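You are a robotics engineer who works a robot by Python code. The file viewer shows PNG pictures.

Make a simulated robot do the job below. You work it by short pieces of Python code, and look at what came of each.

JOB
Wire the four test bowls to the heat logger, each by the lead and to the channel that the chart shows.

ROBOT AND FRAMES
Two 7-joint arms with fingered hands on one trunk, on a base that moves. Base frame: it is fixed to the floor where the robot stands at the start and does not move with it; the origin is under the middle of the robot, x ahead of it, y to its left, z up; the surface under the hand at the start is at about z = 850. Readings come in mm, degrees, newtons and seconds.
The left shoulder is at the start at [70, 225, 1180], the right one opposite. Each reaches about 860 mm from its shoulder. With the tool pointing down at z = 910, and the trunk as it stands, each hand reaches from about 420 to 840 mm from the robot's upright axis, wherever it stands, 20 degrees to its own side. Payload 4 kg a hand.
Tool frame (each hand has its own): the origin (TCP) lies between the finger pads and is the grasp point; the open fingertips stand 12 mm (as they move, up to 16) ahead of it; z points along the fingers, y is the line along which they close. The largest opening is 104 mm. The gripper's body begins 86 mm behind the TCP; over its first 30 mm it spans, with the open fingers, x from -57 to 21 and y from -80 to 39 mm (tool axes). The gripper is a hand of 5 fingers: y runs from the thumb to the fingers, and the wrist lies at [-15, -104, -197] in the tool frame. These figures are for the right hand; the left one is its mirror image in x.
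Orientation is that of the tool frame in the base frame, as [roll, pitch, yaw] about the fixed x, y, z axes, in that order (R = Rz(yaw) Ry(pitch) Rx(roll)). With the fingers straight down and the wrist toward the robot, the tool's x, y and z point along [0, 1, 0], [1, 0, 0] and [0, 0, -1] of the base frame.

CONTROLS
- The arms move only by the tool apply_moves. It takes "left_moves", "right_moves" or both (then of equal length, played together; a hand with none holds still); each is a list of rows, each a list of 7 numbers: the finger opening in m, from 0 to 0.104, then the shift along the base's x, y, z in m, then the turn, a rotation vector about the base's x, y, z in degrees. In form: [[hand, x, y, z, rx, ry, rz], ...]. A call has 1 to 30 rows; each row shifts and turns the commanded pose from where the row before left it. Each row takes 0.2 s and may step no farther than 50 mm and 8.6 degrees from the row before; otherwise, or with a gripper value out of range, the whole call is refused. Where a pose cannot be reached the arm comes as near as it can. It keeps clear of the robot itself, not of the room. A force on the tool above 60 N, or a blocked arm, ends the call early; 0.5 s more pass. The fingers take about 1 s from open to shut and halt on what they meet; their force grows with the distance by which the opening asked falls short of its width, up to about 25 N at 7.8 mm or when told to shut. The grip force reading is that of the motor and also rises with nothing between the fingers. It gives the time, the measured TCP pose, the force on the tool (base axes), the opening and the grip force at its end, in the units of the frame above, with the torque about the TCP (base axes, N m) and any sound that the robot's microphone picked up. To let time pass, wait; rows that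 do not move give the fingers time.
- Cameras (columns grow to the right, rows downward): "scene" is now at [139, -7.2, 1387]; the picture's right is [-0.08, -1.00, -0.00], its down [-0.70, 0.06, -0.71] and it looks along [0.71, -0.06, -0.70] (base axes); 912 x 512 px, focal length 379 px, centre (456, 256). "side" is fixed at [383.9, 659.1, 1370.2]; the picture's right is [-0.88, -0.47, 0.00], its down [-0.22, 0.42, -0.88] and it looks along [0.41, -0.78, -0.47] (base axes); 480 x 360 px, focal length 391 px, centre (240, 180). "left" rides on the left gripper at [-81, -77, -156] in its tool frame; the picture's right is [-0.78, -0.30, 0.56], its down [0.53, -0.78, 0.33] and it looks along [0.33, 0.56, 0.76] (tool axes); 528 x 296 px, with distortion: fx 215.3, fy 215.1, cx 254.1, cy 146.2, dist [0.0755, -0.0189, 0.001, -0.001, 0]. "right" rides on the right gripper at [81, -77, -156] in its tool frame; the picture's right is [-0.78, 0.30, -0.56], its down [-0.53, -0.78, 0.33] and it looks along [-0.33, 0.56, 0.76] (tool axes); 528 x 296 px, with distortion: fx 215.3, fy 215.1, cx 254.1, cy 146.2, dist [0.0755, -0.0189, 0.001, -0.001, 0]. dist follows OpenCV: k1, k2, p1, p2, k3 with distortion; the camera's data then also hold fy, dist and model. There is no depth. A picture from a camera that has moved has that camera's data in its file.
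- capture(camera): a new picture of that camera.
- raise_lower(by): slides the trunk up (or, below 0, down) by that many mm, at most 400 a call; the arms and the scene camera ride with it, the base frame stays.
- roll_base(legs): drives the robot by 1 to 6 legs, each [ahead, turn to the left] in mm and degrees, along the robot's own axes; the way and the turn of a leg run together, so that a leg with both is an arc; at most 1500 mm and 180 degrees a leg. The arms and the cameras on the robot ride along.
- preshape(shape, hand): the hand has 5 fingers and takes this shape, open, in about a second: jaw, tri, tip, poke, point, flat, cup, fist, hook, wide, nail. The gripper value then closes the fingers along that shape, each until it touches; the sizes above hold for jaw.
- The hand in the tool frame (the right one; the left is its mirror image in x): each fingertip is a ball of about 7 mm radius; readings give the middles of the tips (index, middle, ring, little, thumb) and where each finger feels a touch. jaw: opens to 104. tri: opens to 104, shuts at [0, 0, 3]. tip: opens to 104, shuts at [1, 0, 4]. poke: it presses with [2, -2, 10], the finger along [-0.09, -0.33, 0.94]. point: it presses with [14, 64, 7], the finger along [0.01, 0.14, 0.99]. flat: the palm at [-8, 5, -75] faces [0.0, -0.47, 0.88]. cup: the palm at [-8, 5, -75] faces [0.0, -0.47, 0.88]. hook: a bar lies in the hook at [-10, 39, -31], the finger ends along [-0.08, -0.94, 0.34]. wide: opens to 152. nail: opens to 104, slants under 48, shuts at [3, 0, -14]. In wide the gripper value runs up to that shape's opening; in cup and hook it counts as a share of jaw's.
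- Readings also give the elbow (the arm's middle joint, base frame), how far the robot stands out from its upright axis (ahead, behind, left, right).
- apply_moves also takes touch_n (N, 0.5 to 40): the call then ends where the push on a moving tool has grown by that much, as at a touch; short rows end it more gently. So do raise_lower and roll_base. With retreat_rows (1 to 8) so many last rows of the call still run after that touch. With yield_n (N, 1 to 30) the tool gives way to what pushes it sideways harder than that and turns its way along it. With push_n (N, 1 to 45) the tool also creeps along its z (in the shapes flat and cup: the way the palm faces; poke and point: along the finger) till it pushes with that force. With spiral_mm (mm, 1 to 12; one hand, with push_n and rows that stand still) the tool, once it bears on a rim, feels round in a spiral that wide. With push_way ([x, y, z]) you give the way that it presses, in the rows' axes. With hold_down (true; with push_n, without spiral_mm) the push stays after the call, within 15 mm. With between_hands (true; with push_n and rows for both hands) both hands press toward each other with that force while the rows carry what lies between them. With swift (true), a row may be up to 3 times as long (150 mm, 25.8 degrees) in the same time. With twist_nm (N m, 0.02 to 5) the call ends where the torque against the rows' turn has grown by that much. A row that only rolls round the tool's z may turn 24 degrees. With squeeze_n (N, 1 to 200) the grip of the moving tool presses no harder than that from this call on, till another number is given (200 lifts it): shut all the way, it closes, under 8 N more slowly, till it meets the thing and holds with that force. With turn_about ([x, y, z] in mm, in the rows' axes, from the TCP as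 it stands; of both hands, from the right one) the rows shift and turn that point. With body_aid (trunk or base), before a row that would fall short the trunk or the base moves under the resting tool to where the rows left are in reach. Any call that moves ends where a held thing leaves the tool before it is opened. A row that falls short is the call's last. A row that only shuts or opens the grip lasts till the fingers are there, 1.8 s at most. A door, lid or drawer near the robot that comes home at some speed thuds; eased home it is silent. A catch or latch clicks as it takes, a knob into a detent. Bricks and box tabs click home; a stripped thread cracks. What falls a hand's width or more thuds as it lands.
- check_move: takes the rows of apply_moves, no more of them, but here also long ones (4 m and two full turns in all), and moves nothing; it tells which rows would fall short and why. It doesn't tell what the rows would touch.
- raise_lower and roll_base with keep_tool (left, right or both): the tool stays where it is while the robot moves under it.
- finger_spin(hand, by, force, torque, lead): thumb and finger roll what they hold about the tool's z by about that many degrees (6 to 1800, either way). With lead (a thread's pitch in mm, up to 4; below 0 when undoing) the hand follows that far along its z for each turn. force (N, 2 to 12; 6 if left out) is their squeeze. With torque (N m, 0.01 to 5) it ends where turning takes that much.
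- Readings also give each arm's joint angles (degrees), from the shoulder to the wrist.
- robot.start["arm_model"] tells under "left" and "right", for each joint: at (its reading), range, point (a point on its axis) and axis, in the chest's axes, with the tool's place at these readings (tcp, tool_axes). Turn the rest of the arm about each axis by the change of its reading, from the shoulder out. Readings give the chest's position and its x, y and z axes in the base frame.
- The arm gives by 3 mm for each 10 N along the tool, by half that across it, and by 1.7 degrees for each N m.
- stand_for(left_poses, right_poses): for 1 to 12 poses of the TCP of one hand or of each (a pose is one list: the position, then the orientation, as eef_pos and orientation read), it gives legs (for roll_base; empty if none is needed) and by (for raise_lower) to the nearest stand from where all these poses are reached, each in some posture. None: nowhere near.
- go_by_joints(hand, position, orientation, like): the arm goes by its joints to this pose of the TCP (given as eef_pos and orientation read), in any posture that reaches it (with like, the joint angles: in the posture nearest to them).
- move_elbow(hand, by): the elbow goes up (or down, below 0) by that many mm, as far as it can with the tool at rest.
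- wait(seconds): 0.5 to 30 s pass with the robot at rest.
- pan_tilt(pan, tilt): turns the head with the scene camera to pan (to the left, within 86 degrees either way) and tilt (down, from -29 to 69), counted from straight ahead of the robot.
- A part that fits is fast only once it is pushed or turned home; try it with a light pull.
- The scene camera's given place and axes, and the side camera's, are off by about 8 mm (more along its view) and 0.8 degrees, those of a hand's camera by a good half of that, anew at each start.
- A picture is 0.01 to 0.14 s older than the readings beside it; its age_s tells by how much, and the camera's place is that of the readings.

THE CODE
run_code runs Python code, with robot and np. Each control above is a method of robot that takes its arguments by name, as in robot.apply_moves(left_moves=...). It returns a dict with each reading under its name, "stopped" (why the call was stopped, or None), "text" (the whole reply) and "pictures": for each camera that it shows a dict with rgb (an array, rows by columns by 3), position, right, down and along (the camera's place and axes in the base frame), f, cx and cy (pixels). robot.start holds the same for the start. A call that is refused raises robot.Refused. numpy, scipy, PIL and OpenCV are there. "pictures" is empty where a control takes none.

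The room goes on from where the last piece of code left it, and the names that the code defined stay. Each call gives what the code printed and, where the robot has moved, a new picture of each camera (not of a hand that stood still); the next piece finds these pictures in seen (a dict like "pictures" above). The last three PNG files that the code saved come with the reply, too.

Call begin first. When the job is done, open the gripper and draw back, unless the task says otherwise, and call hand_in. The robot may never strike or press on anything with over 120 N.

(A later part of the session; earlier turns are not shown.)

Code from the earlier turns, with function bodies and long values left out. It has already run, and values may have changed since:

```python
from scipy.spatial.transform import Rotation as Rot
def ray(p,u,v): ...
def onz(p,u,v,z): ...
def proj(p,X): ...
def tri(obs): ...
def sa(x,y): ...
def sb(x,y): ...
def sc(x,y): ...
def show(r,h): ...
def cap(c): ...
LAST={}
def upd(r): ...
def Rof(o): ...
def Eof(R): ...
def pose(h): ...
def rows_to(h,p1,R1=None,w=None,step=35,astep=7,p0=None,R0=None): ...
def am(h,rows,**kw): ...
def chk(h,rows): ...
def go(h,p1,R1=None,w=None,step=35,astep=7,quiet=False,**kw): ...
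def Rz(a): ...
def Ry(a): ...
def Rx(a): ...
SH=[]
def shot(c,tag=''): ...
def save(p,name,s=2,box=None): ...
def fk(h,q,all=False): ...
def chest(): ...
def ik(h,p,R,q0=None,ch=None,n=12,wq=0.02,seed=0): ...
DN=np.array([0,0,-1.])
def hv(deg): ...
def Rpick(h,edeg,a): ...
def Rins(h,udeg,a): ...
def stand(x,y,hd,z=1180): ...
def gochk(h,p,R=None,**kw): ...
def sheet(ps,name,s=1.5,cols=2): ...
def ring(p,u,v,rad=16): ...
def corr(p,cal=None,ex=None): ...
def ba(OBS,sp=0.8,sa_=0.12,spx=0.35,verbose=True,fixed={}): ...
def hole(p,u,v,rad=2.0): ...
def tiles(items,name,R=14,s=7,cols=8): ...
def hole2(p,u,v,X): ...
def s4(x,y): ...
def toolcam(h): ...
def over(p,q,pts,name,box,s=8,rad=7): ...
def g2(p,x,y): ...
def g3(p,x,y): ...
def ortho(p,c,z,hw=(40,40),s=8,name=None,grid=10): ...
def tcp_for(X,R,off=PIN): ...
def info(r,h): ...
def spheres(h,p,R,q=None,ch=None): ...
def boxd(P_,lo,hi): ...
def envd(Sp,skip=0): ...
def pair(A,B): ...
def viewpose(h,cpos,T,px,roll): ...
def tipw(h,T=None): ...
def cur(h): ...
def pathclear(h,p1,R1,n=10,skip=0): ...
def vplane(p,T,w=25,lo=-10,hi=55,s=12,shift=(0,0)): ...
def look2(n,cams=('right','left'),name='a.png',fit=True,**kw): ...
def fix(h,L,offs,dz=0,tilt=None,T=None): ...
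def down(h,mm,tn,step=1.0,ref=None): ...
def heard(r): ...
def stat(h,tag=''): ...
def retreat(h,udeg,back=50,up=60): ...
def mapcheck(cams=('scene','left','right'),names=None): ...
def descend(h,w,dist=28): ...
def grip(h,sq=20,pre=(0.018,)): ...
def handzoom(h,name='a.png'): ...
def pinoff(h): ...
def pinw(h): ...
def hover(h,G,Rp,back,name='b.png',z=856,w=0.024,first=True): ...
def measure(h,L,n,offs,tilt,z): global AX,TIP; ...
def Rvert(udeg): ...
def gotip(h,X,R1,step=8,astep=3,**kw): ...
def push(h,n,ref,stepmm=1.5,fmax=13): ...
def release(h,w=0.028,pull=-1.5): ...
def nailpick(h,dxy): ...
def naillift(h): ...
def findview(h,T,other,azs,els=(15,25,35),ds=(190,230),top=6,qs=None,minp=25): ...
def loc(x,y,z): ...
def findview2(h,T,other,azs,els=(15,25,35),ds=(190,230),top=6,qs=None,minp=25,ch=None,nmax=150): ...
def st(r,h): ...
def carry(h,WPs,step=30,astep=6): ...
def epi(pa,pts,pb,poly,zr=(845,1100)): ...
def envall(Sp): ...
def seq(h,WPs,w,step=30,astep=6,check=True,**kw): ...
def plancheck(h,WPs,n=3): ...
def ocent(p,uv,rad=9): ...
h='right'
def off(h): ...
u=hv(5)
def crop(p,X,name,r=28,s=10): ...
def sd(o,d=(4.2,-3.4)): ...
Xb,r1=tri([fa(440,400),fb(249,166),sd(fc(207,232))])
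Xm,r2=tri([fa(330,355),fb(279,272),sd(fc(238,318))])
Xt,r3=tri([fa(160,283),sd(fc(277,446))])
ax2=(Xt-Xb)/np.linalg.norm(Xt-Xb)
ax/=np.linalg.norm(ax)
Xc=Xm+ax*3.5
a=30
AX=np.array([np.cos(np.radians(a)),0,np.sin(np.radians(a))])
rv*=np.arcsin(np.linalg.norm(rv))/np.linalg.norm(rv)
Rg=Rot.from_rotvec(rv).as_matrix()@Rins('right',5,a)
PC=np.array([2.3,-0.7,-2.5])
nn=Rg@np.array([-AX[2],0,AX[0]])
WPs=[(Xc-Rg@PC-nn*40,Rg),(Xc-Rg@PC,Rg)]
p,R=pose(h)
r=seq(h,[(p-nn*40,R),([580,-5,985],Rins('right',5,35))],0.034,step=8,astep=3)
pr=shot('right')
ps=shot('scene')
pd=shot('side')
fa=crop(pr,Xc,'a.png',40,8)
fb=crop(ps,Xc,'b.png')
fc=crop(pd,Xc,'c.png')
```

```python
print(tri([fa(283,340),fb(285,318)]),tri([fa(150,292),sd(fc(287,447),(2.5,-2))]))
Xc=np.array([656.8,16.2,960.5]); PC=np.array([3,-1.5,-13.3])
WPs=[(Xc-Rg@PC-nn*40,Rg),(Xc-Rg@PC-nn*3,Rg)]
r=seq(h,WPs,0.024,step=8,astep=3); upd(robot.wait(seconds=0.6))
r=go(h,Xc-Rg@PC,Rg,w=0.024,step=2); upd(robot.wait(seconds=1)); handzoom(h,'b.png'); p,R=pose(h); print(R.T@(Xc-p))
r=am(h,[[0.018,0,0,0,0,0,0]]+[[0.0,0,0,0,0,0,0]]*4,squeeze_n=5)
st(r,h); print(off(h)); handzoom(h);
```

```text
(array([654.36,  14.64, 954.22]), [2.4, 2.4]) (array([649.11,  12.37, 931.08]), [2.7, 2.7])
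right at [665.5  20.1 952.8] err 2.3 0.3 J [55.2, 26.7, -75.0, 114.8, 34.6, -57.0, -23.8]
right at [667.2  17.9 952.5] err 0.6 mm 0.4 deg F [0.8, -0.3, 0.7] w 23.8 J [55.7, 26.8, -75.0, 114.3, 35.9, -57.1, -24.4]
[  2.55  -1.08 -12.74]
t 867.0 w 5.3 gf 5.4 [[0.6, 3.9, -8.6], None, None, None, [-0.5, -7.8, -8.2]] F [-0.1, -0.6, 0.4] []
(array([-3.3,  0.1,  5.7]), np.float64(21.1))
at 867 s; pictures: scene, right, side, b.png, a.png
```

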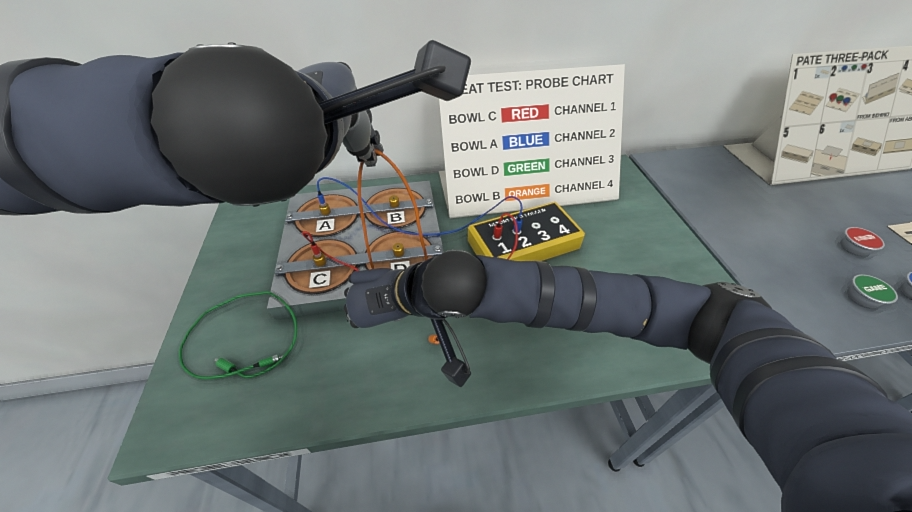

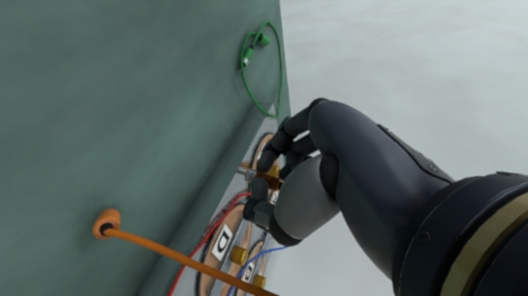

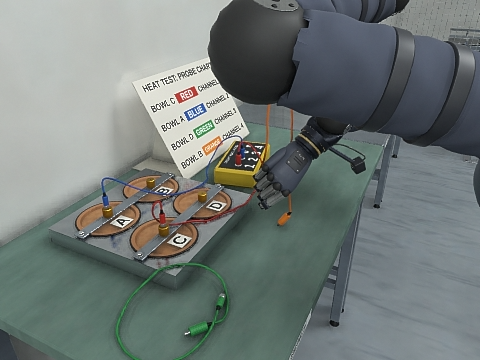

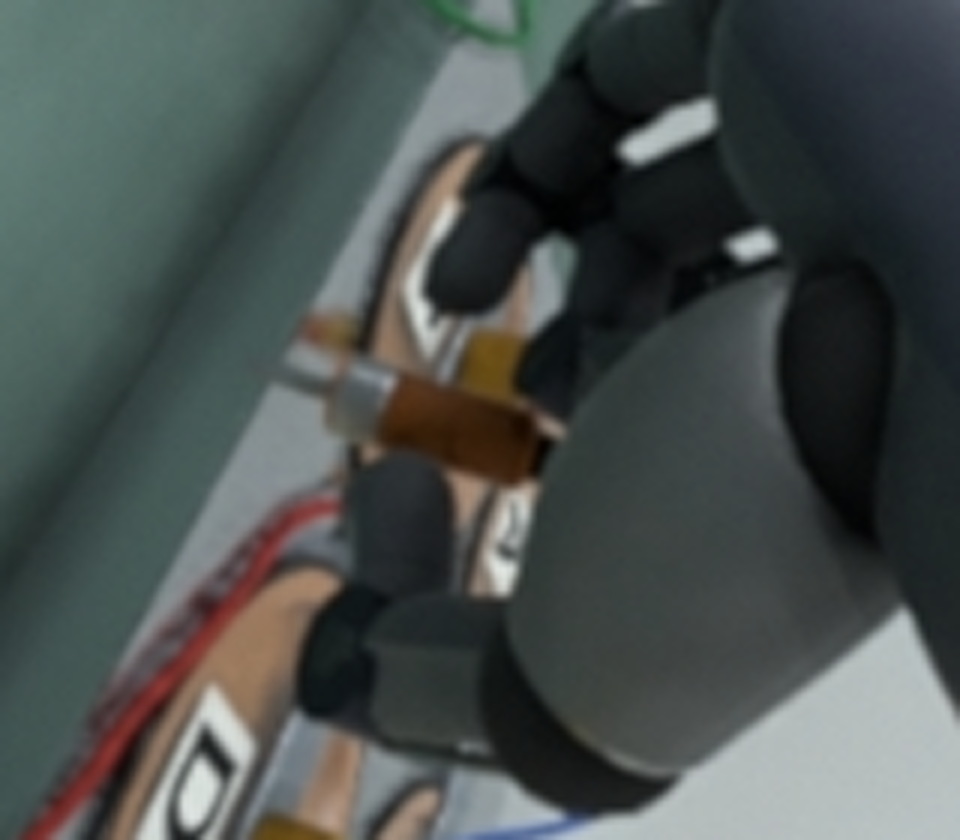

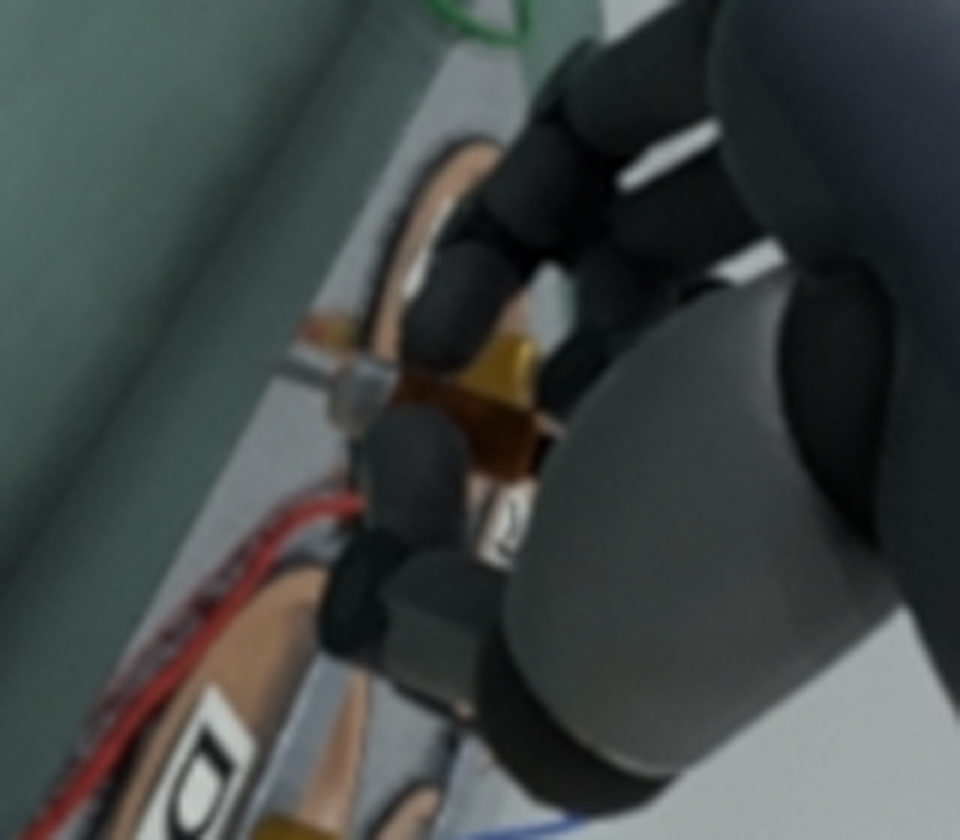

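```python
r=am(h,[[0.016,0,0,0,0,0,0],[0.024,0,0,0,0,0,0],[0.024,0,0,0,0,0,0]])
d=(nn*5.2-ax*0.5)/1000; r=am(h,[[0.024,*map(float,d/3),0,0,0]]*3); upd(robot.wait(seconds=2)); handzoom(h,'b.png')
r=am(h,[[0.018,0,0,0,0,0,0]]+[[0.0,0,0,0,0,0,0]]*4,squeeze_n=5)
st(r,h); print(off(h)); handzoom(h);
```

```text
t 874.0 w 6.7 gf 5.5 [[-0.6, 3.5, -7.4], None, None, None, [0.8, -8.6, -8.5]] F [-0.3, 0.1, -0.1] []
(array([-3.8, -0.4,  6.2]), np.float64(21.6))
at 874 s; pictures: scene, right, side, b.png, a.png
```

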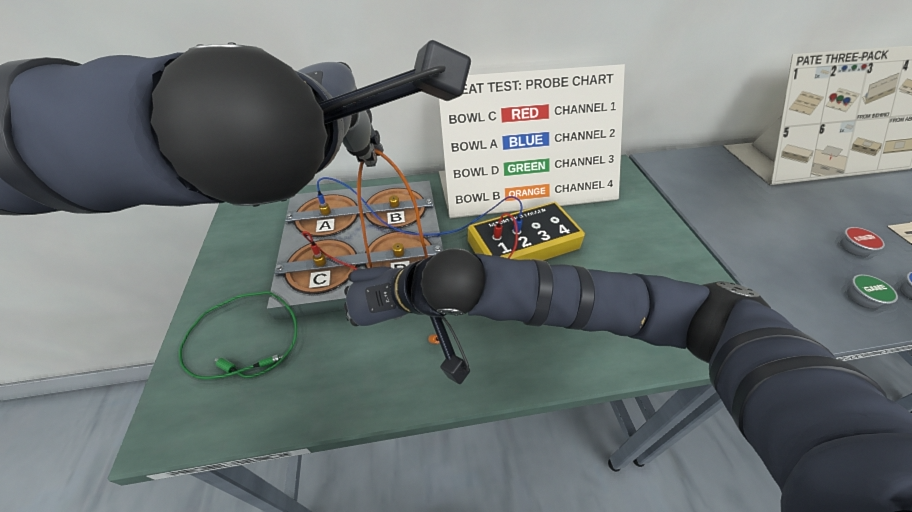

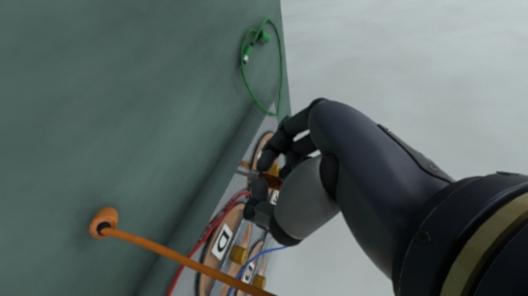

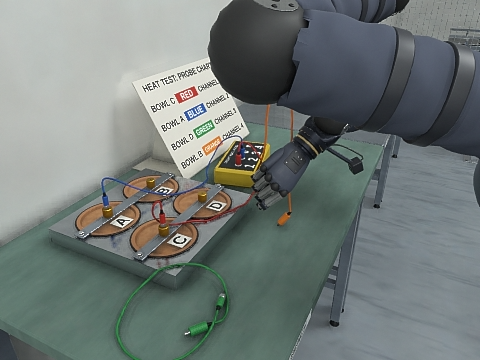

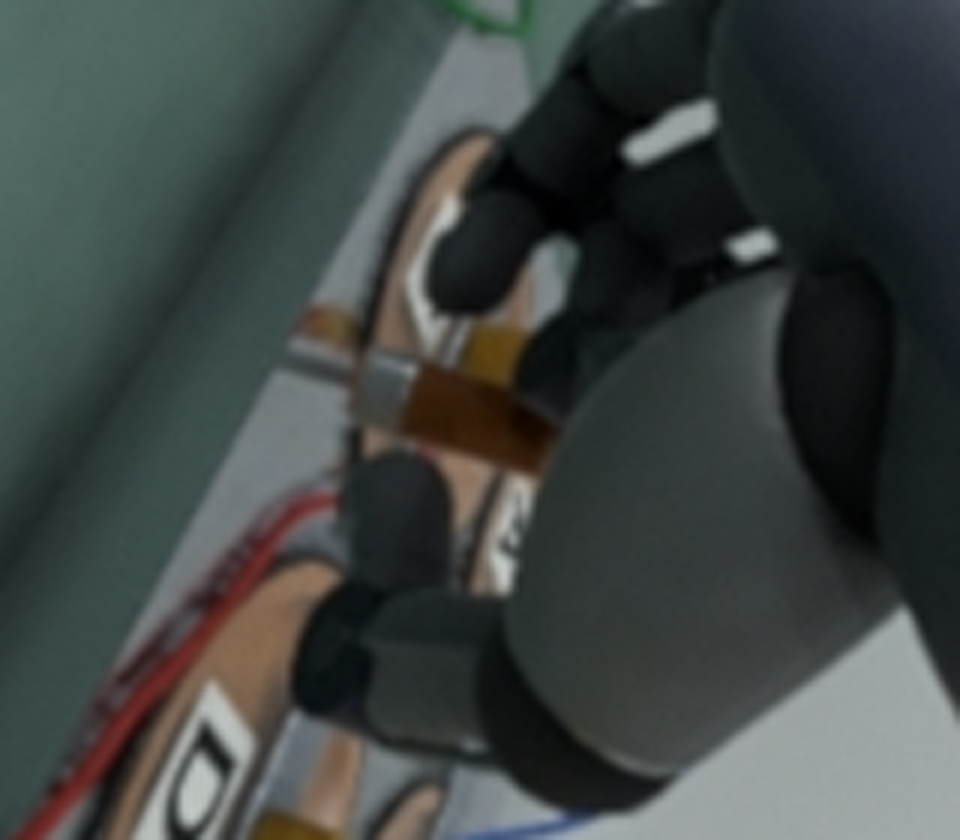

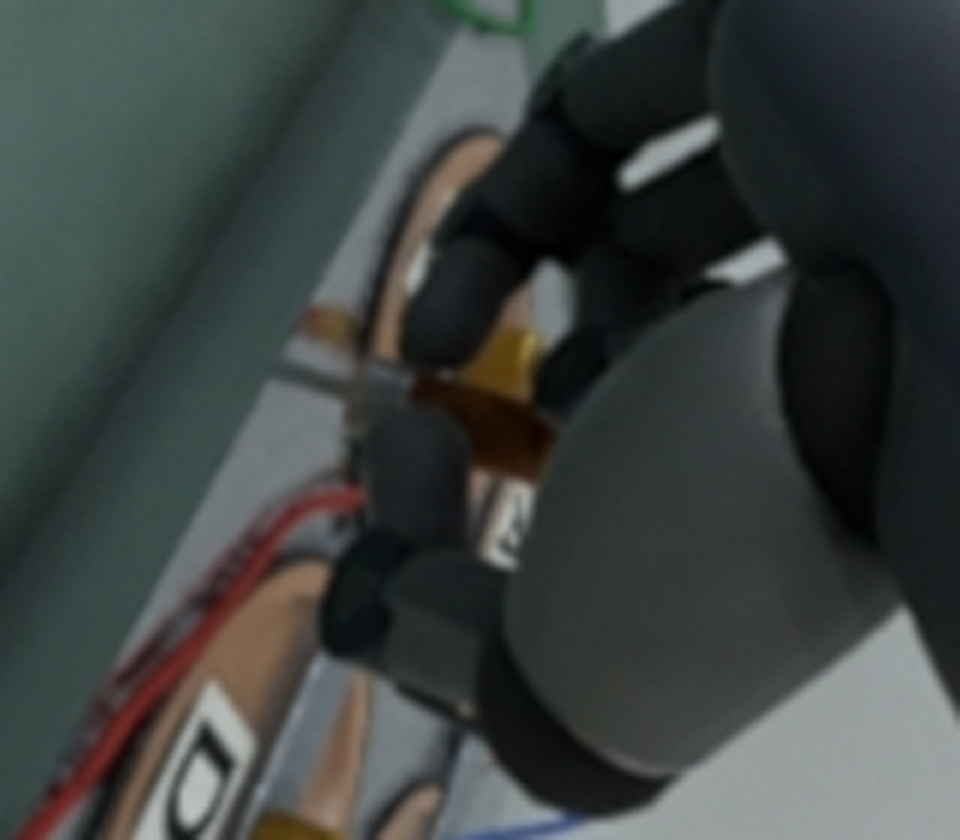

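```python
print(LAST['right_fingertips'])
pd1=shot('side'); pd0=[p for p in SH if p['cam']=='side' and 858<p['last']['time_s']<860][-1]
def cordx(p,rows,x0,x1):
    out=[]
    for v in rows:
        im=p['rgb'][v,x0:x1].astype(float); m=np.clip(im[:,0]-im[:,2]-50,0,None)*(im[:,0]>1.3*im[:,1]); out.append(round(float((m*np.arange(x0,x1)).sum()/max(m.sum(),1e-6)),1))
    return out
print(cordx(pd0,(110,120,130,138),260,280),cordx(pd1,(110,120,130,138),260,280))
```

```text
[[4.4, 8.7, -13.8], [-8.9, -3.9, -54.8], [-25.8, -6.9, -62.2], [-36.1, -7.0, -67.6], [3.3, -12.9, -14.4]]
[268.6, 268.1, 268.5, 268.5] [267.4, 266.1, 265.7, 265.5]
at 874 s; pictures: none, as the robot has not moved
```

```python
r=am(h,[[0.012,0,0,0,0,0,0]]*4); st(r,h)
d=(-nn*2.0-ax*5)/1000; r=am(h,[[0.012,*map(float,d/4),0,0,0]]*4); upd(robot.wait(seconds=1.5)); st(LAST,h); print(LAST['right_fingertips']); handzoom(h,'b.png')
r=am(h,[[0.0,0,0,0,0,0,0]]*4,squeeze_n=5)
st(r,h); print(off(h)); handzoom(h); print(cordx(shot('side'),(110,120,130,138),260,280))
```

```text
t 875.6 w 12.4 gf 0.2 [] F [-0.5, 0.0, -0.1] []
t 878.6 w 12.4 gf 0.0 [] F [-0.2, 0.6, -0.2] []
[[2.7, 14.5, -12.5], [-9.2, -3.8, -46.6], [-25.1, -7.4, -55.3], [-35.6, -7.2, -62.6], [2.9, -14.2, -15.6]]
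t 880.1 w 6.3 gf 5.0 [[-0.5, 4.6, -8.5], None, None, None, [-1.0, -7.2, -6.2]] F [-0.3, -0.2, -0.2] []
(array([-4.5,  0.6,  6.6]), np.float64(22.2))
[267.1, 265.6, 265.6, 265.0]
at 880 s; pictures: scene, right, side, b.png, a.png
```

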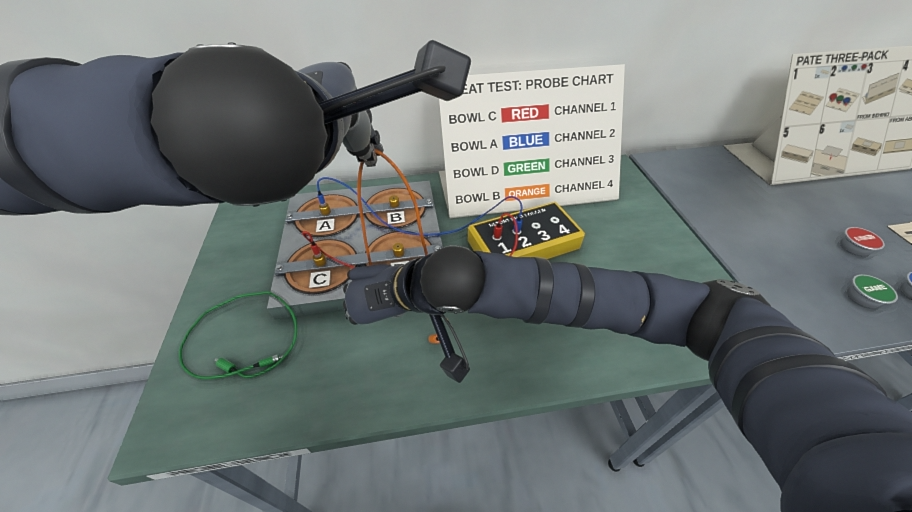

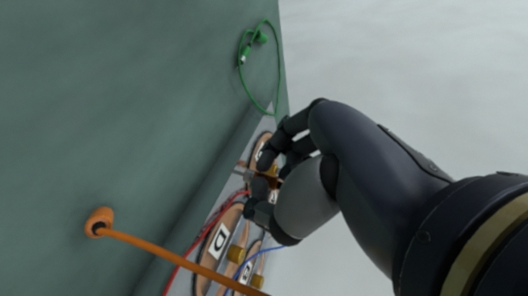

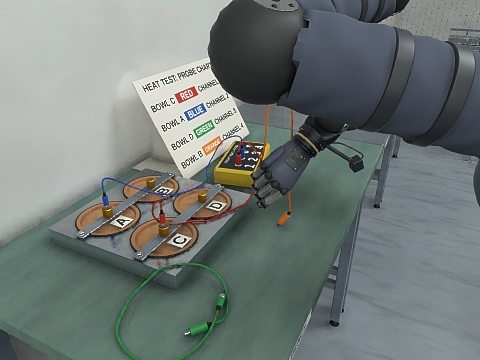

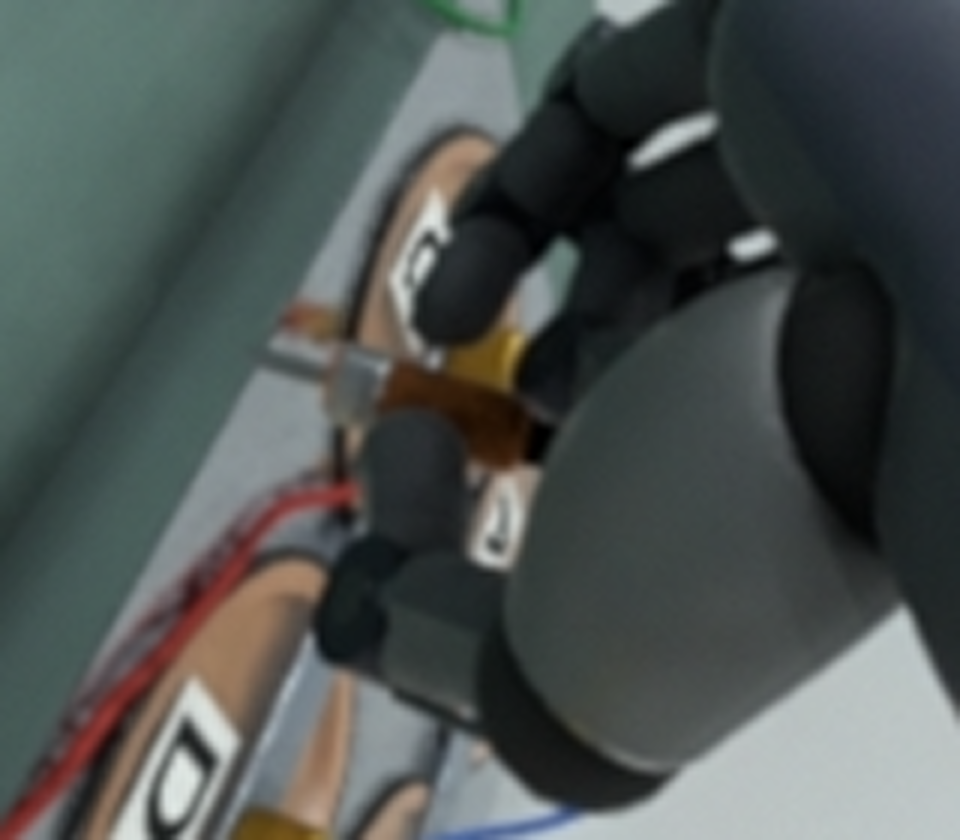

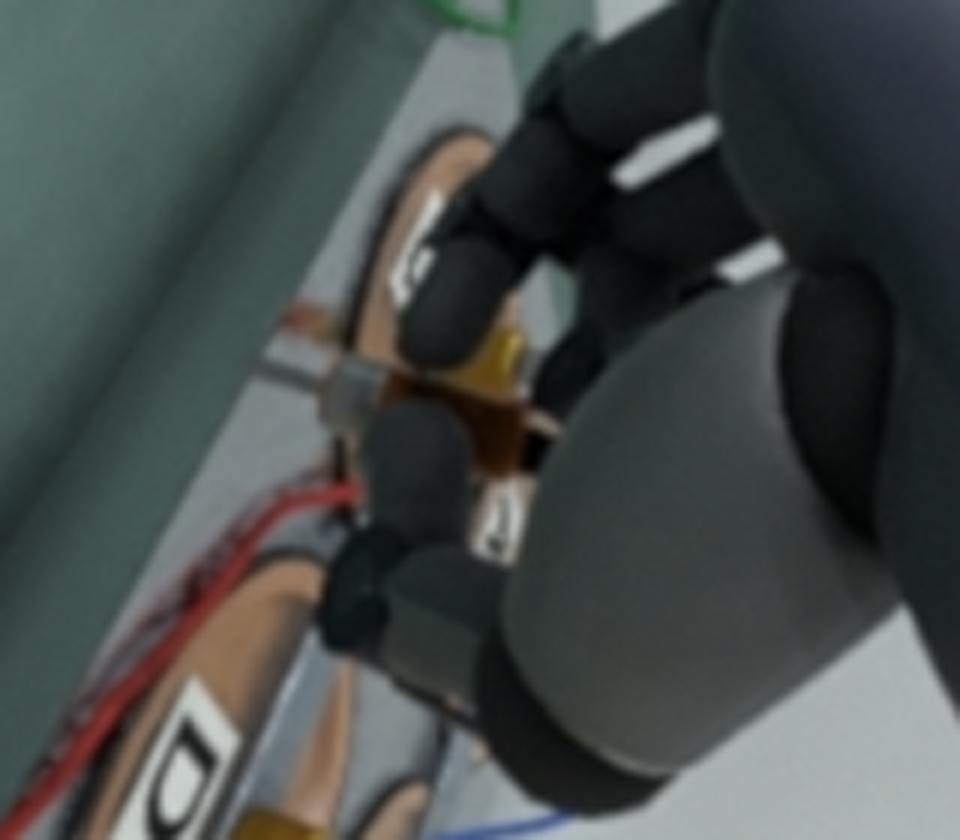

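```python
TIP=np.array([0,-1.5,-8.]); 
r=gotip(h,np.array([664,17,960.5]),Rins('right',5,20),step=3,astep=3); st(r,h)
r=am(h,[[0.0,0,0,-0.001,0,0,0]]*3,touch_n=1.5); st(r,h)
pd=shot('side'); crop(pd,Xc+[0,0,30],'b.png',40,8)
r=am(h,[[0.016,0,0,0,0,0,0]]+[[0.026,0,0,0,0,0,0]]*3)
p,R=pose(h); r=go(h,p-u*60+[0,-15,15],Rins('right',5,30),step=8,astep=3); upd(robot.wait(seconds=2.5))
pr=shot('right'); ps=shot('scene'); pd=shot('side')
fa=crop(pr,Xc,'a.png',40,8); fb=crop(ps,Xc,'b.png'); fc=crop(pd,Xc,'c.png')
```

```text
STOP stopped in row 3 (right hand): the held thing left the tool; the commanded pose is now the measured one
tip err [3.32 0.64 0.98] touch None gf 5.3 J [54.8, 27.2, -75.1, 115.0, 32.2, -55.8, -24.4]
t 881.0 w 0.0 gf 5.3 [] F [-0.2, -0.6, -0.1] []
t 882.3 w 0.0 gf 3.0 [] F [-0.7, -0.6, -1.0] []
right at [612.8  -2.2 968.3] err 2.0 mm 0.2 deg F [-0.2, -0.6, 0.3] w 26.2 J [39.6, 34.0, -75.9, 131.0, -0.3, -54.2, -18.4]
at 890 s; pictures: scene, right, side, a.png, b.png, c.png
```

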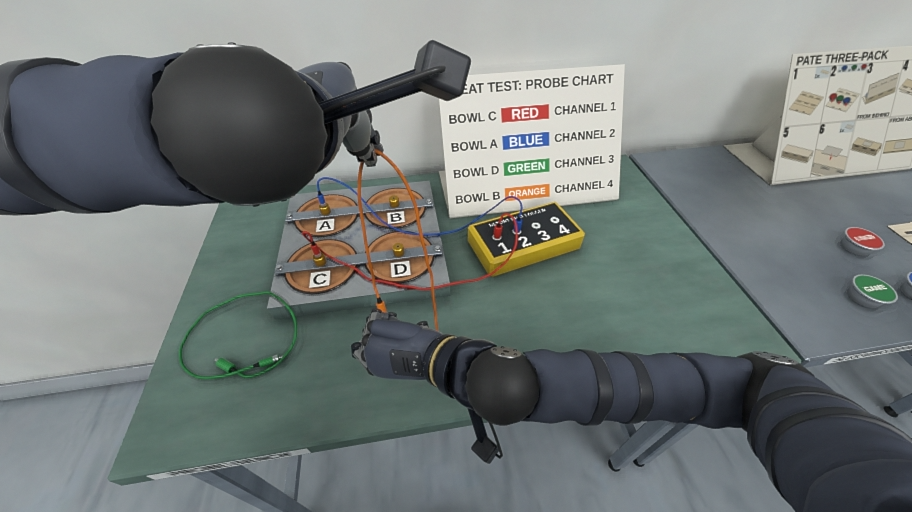

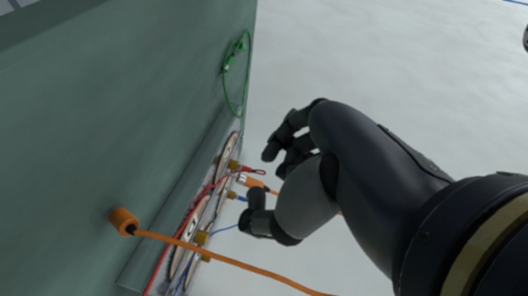

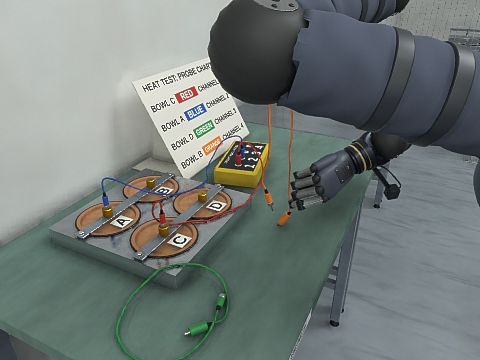

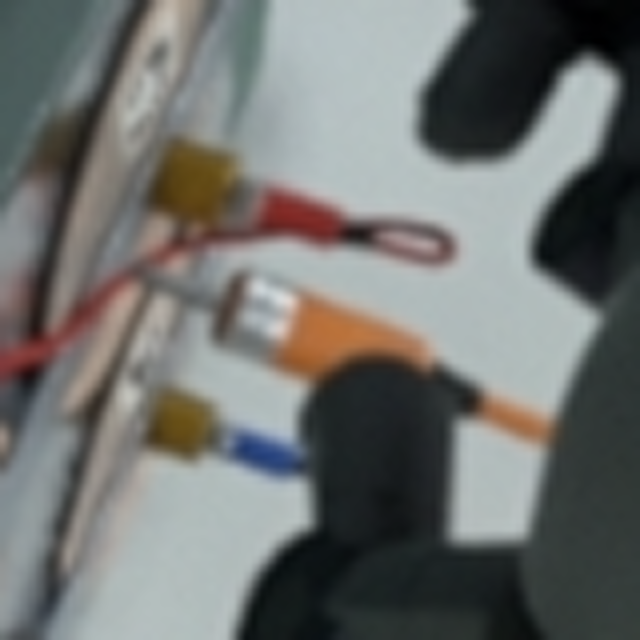

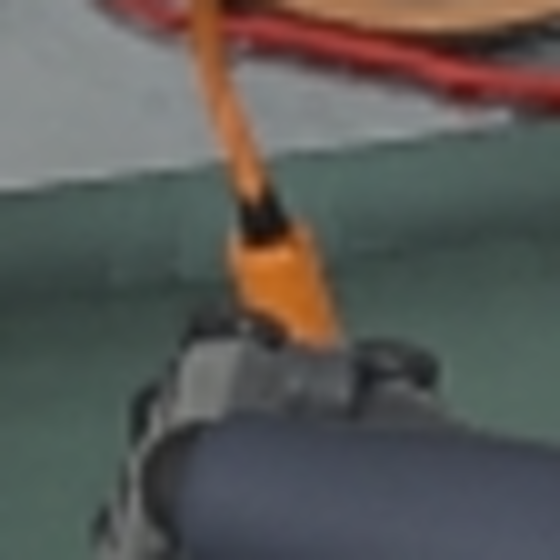

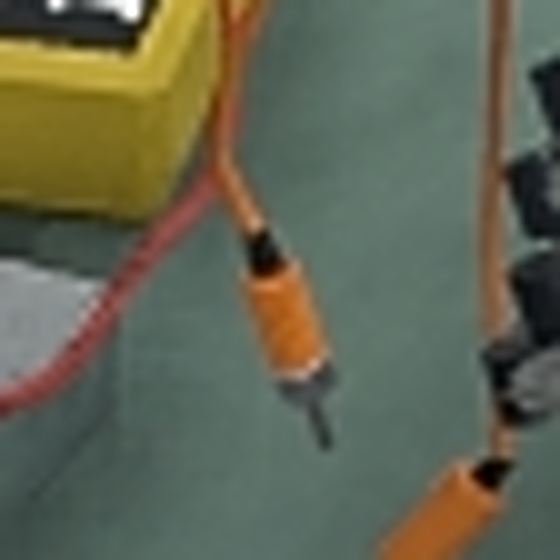

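```python
Xb,r1=tri([fa(480,403),fb(254,202),sd(fc(256,234),(2.5,-2))]); Xk,r2=tri([fa(287,332),sd(fc(301,366),(2.5,-2))]); Xt,r3=tri([fa(135,265),sd(fc(327,450),(2.5,-2))])
print(Xb,r1,Xk,r2,Xt,r3); ax=(Xt-Xb)/np.linalg.norm(Xt-Xb); print(ax,np.linalg.norm(Xt-Xb))
Xc=(Xb+ax*24.5+Xk-ax*7)/2+[0,1.0,0]; print(Xc)
a=10; rv=np.cross(DN,ax); rv*=np.arcsin(np.linalg.norm(rv))/np.linalg.norm(rv); Rg=Rot.from_rotvec(rv).as_matrix()@Rins('right',5,a); AX=np.array([np.cos(np.radians(a)),0,np.sin(np.radians(a))]); nn=Rg@np.array([-AX[2],0,AX[0]])
PC=np.array([3,-1.5,-13.0]); c0=cordx(pd,(110,120,130),260,280)
r=seq(h,[(Xc-Rg@PC-nn*30,Rg),(Xc-Rg@PC-nn*3,Rg)],0.024,step=8,astep=3); upd(robot.wait(seconds=0.6))
r=go(h,Xc-Rg@PC,Rg,w=0.024,step=2); upd(robot.wait(seconds=1)); handzoom(h,'b.png'); p,R=pose(h); print(R.T@(Xc-p),c0,cordx(shot('side'),(110,120,130),260,280))
r=am(h,[[0.018,0,0,0,0,0,0]]+[[0.0,0,0,0,0,0,0]]*4,squeeze_n=5)
st(r,h); print(off(h)); handzoom(h);
```

```text
[659.89  17.34 981.64] [3.5, 1.6, 2.3] [650.85  12.84 952.25] [3.9, 3.9] [644.78  11.45 931.3 ] [2.8, 2.8]
[-0.29 -0.11 -0.95] 52.89222634982302
[652.87  15.12 958.62]
right at [661.8  19.1 955.5] err 2.0 0.2 J [44.7, 28.9, -77.3, 120.5, 2.5, -51.5, -23.4]
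right at [664.3  17.8 956.6] err 1.9 mm 0.5 deg F [-0.5, 0.3, 0.1] w 24.0 J [45.0, 29.4, -77.1, 120.0, 3.1, -49.9, -23.5]
[  3.32  -1.43 -11.36] [269.3, 268.6, 269.4] [268.9, 268.5, 268.6]
t 896.6 w 4.6 gf 5.6 [[-0.1, 3.3, -6.7], None, None, None, [-0.5, -8.9, -7.0]] F [0.7, -0.3, 0.2] []
(array([-3.2, -0.6,  6.8]), np.float64(22.9))
at 897 s; pictures: scene, right, side, b.png, a.png
```

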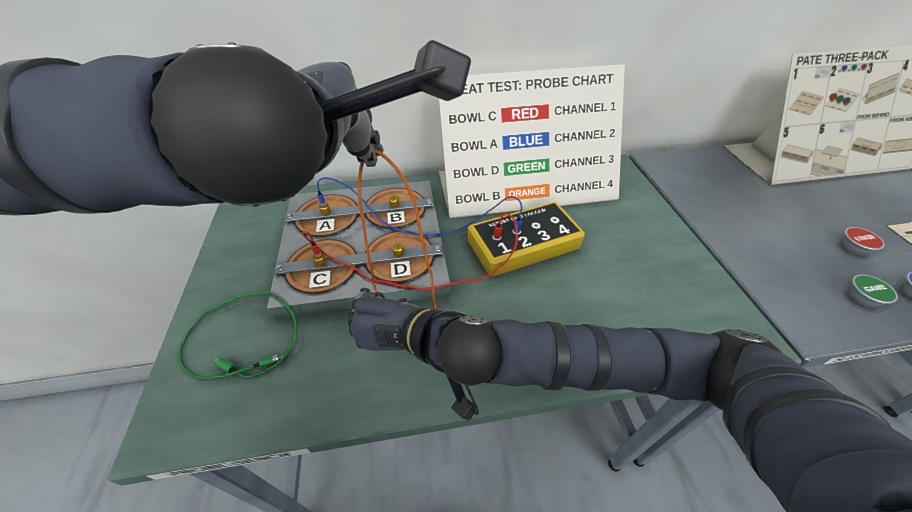

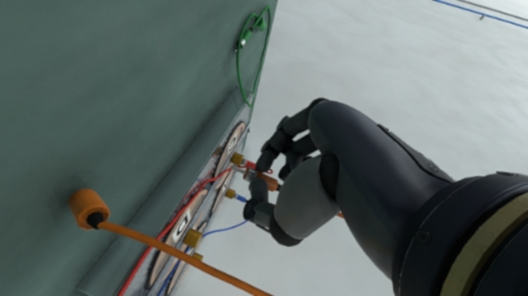

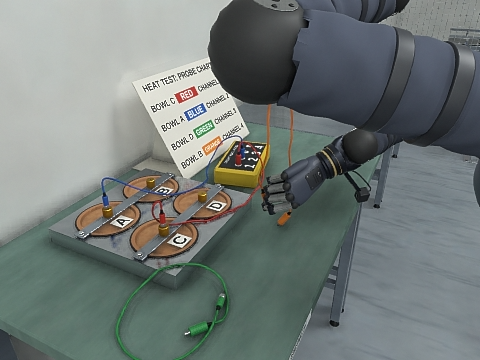

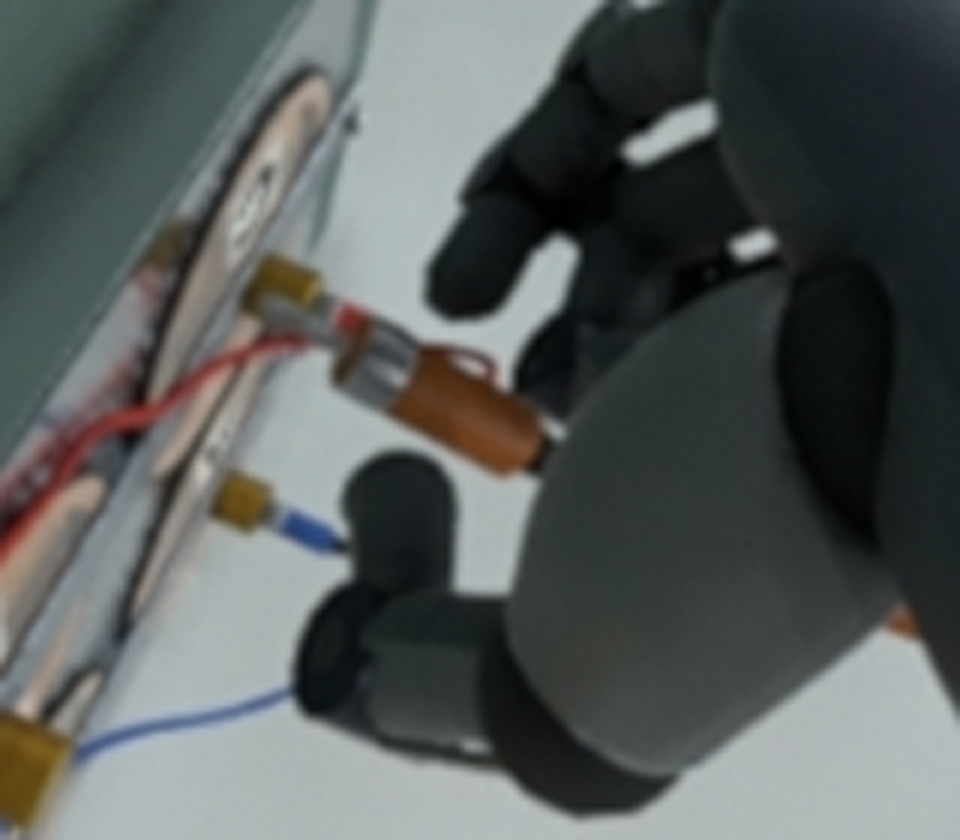

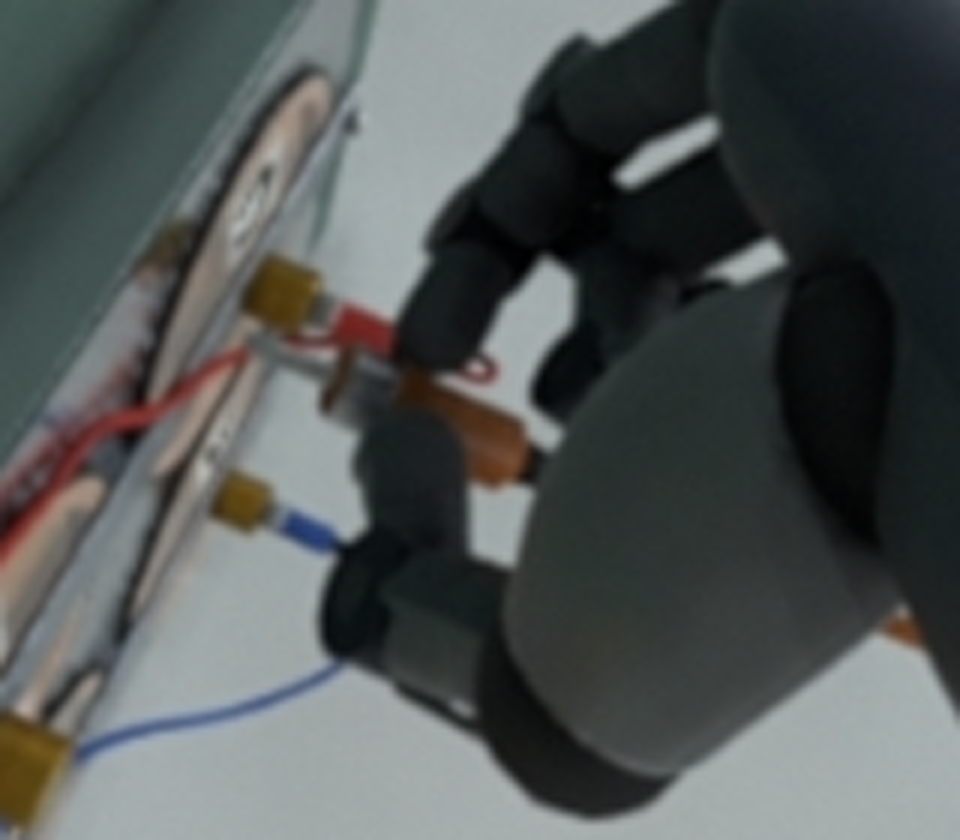

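```python
def regrip(dn,ds,dy=0,w=0.022):
    r=am(h,[[0.014,0,0,0,0,0,0],[w,0,0,0,0,0,0],[w,0,0,0,0,0,0]])
    p,R=pose(h); d=(nn*dn+ax*ds+R[:,1]*dy)/1000; r=am(h,[[w,*map(float,d/3),0,0,0]]*3); upd(robot.wait(seconds=1.5)); handzoom(h,'b.png'); print(pose(h)[0],cordx(shot('side'),(110,120,130),260,280))
    r=am(h,[[0.016,0,0,0,0,0,0]]+[[0.0,0,0,0,0,0,0]]*4,squeeze_n=5)
    st(r,h); print(off(h)); handzoom(h)
regrip(5,-2.5,1.5)
```

```text
[671.2  19.3 956.4] [268.6, 268.1, 268.5]
t 903.3 w 6.9 gf 5.2 [[4.1, 4.5, -13.8], None, None, None, [3.1, -6.9, -15.0]] F [0.3, 0.7, 0.3] []
(array([ 0.5,  0. , -0.7]), np.float64(23.4))
at 903 s; pictures: scene, right, side, b.png, a.png
```

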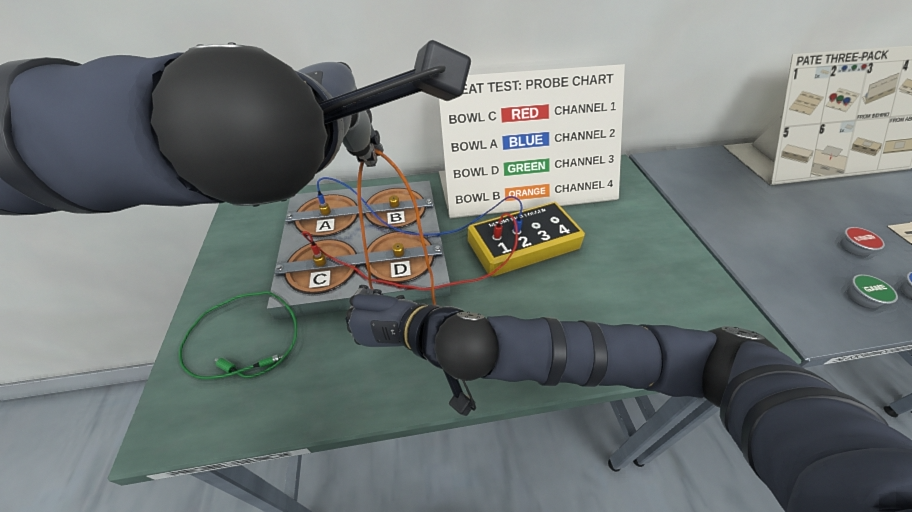

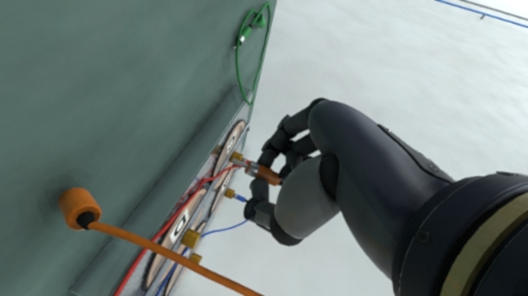

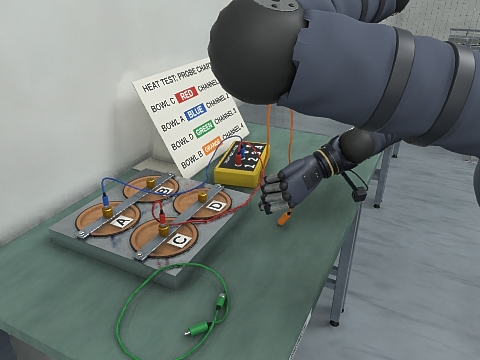

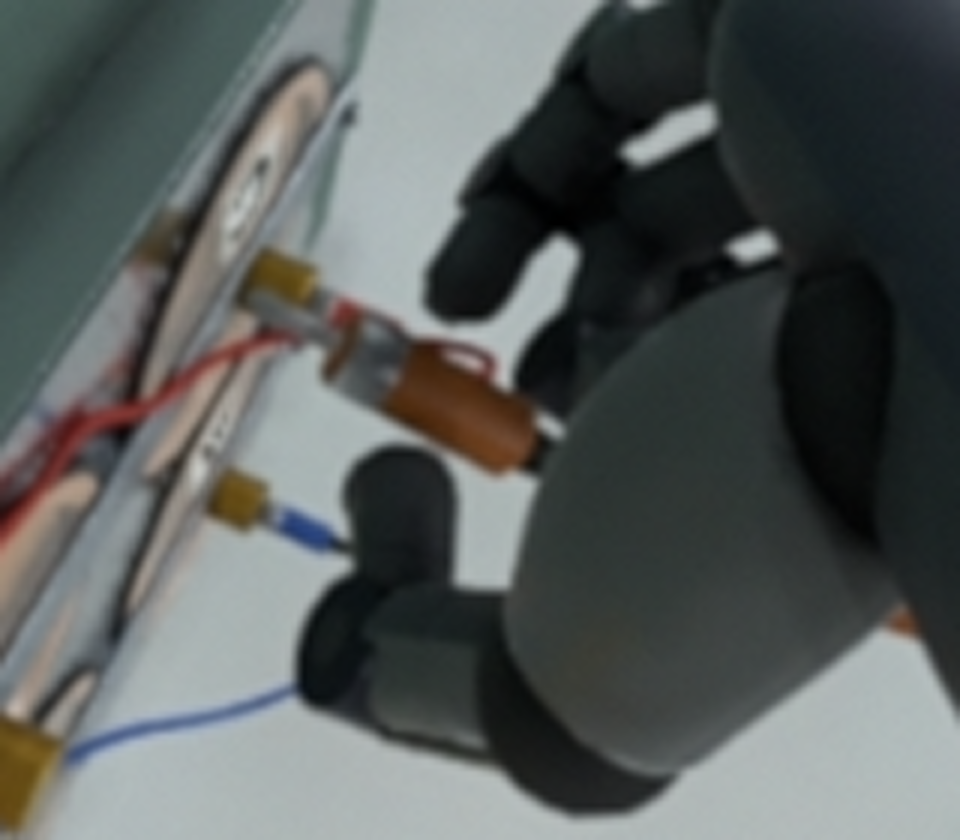

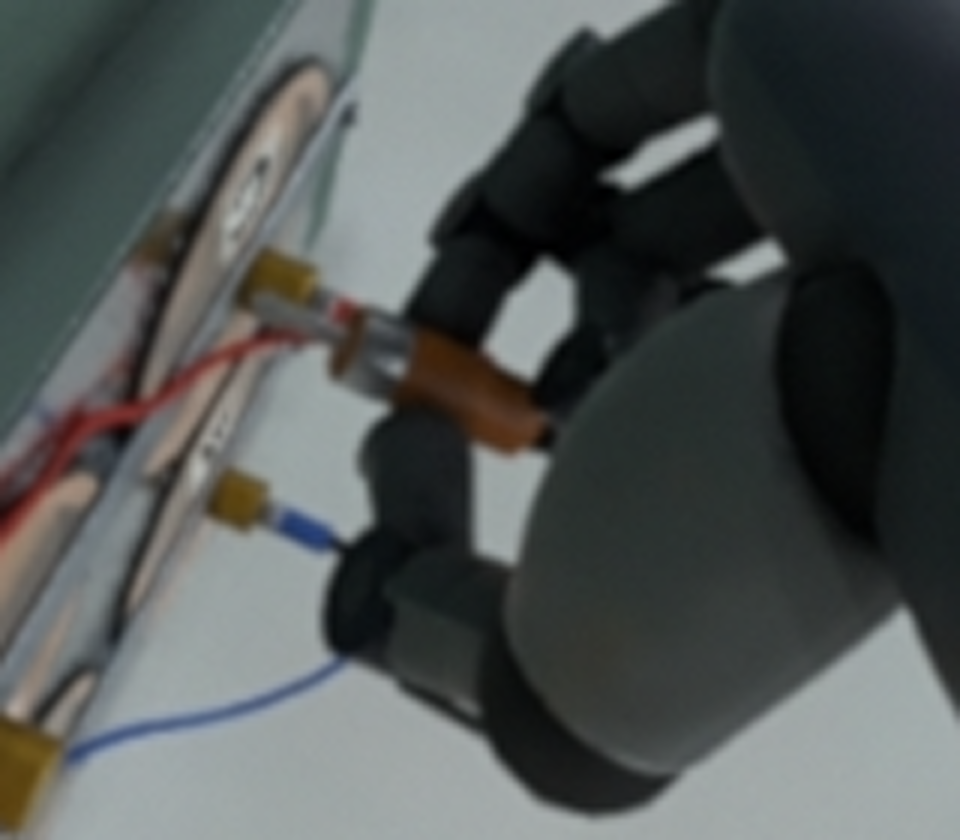

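```python
TIP=np.array([3.6,-1.2,-14.4]); c=tipw(h); print(c)
r=gotip(h,c+[4,2,-2],Rins('right',5,36),step=3,astep=2); st(r,h)
if not r['stopped']:
    r=am(h,[[0.0,0,0,-0.001,0,0,0]]*14,touch_n=1.5); r2=upd(robot.wait(seconds=0.6)); st(r2,h); print(r2['right_mean force'],r2['left_mean force'],tipw(h))
handzoom(h); crop(shot('side'),Xc+[0,0,30],'b.png',40,8);
```

```text
[656.92  16.84 959.92]
tip err [ 1.51 -0.8   0.53] touch [[4.5, 4.8, -14.7], None, None, None, [2.9, -6.5, -16.0]] gf 4.6 J [47.9, 28.7, -75.0, 116.9, 15.3, -49.1, -21.5]
t 905.0 w 6.8 gf 4.6 [[4.5, 4.8, -14.7], None, None, None, [2.9, -6.5, -16.0]] F [0.5, -0.6, -0.1] []
STOP stopped in row 9 (right hand): the force on the tool changed by as much as was asked; the commanded pose now lies on the row's line, as far along as the tool got
t 908.1 w 6.7 gf 3.4 [[3.8, 3.3, -15.0], [-7.7, 0.5, -29.2], None, None, [3.0, -6.8, -17.1]] F [-0.6, -0.9, 1.0] []
[-0.29, 0.16, 0.76] [-0.16, 0.12, -1.25] [661.13  20.24 952.15]
at 908 s; pictures: scene, right, side, a.png, b.png
```

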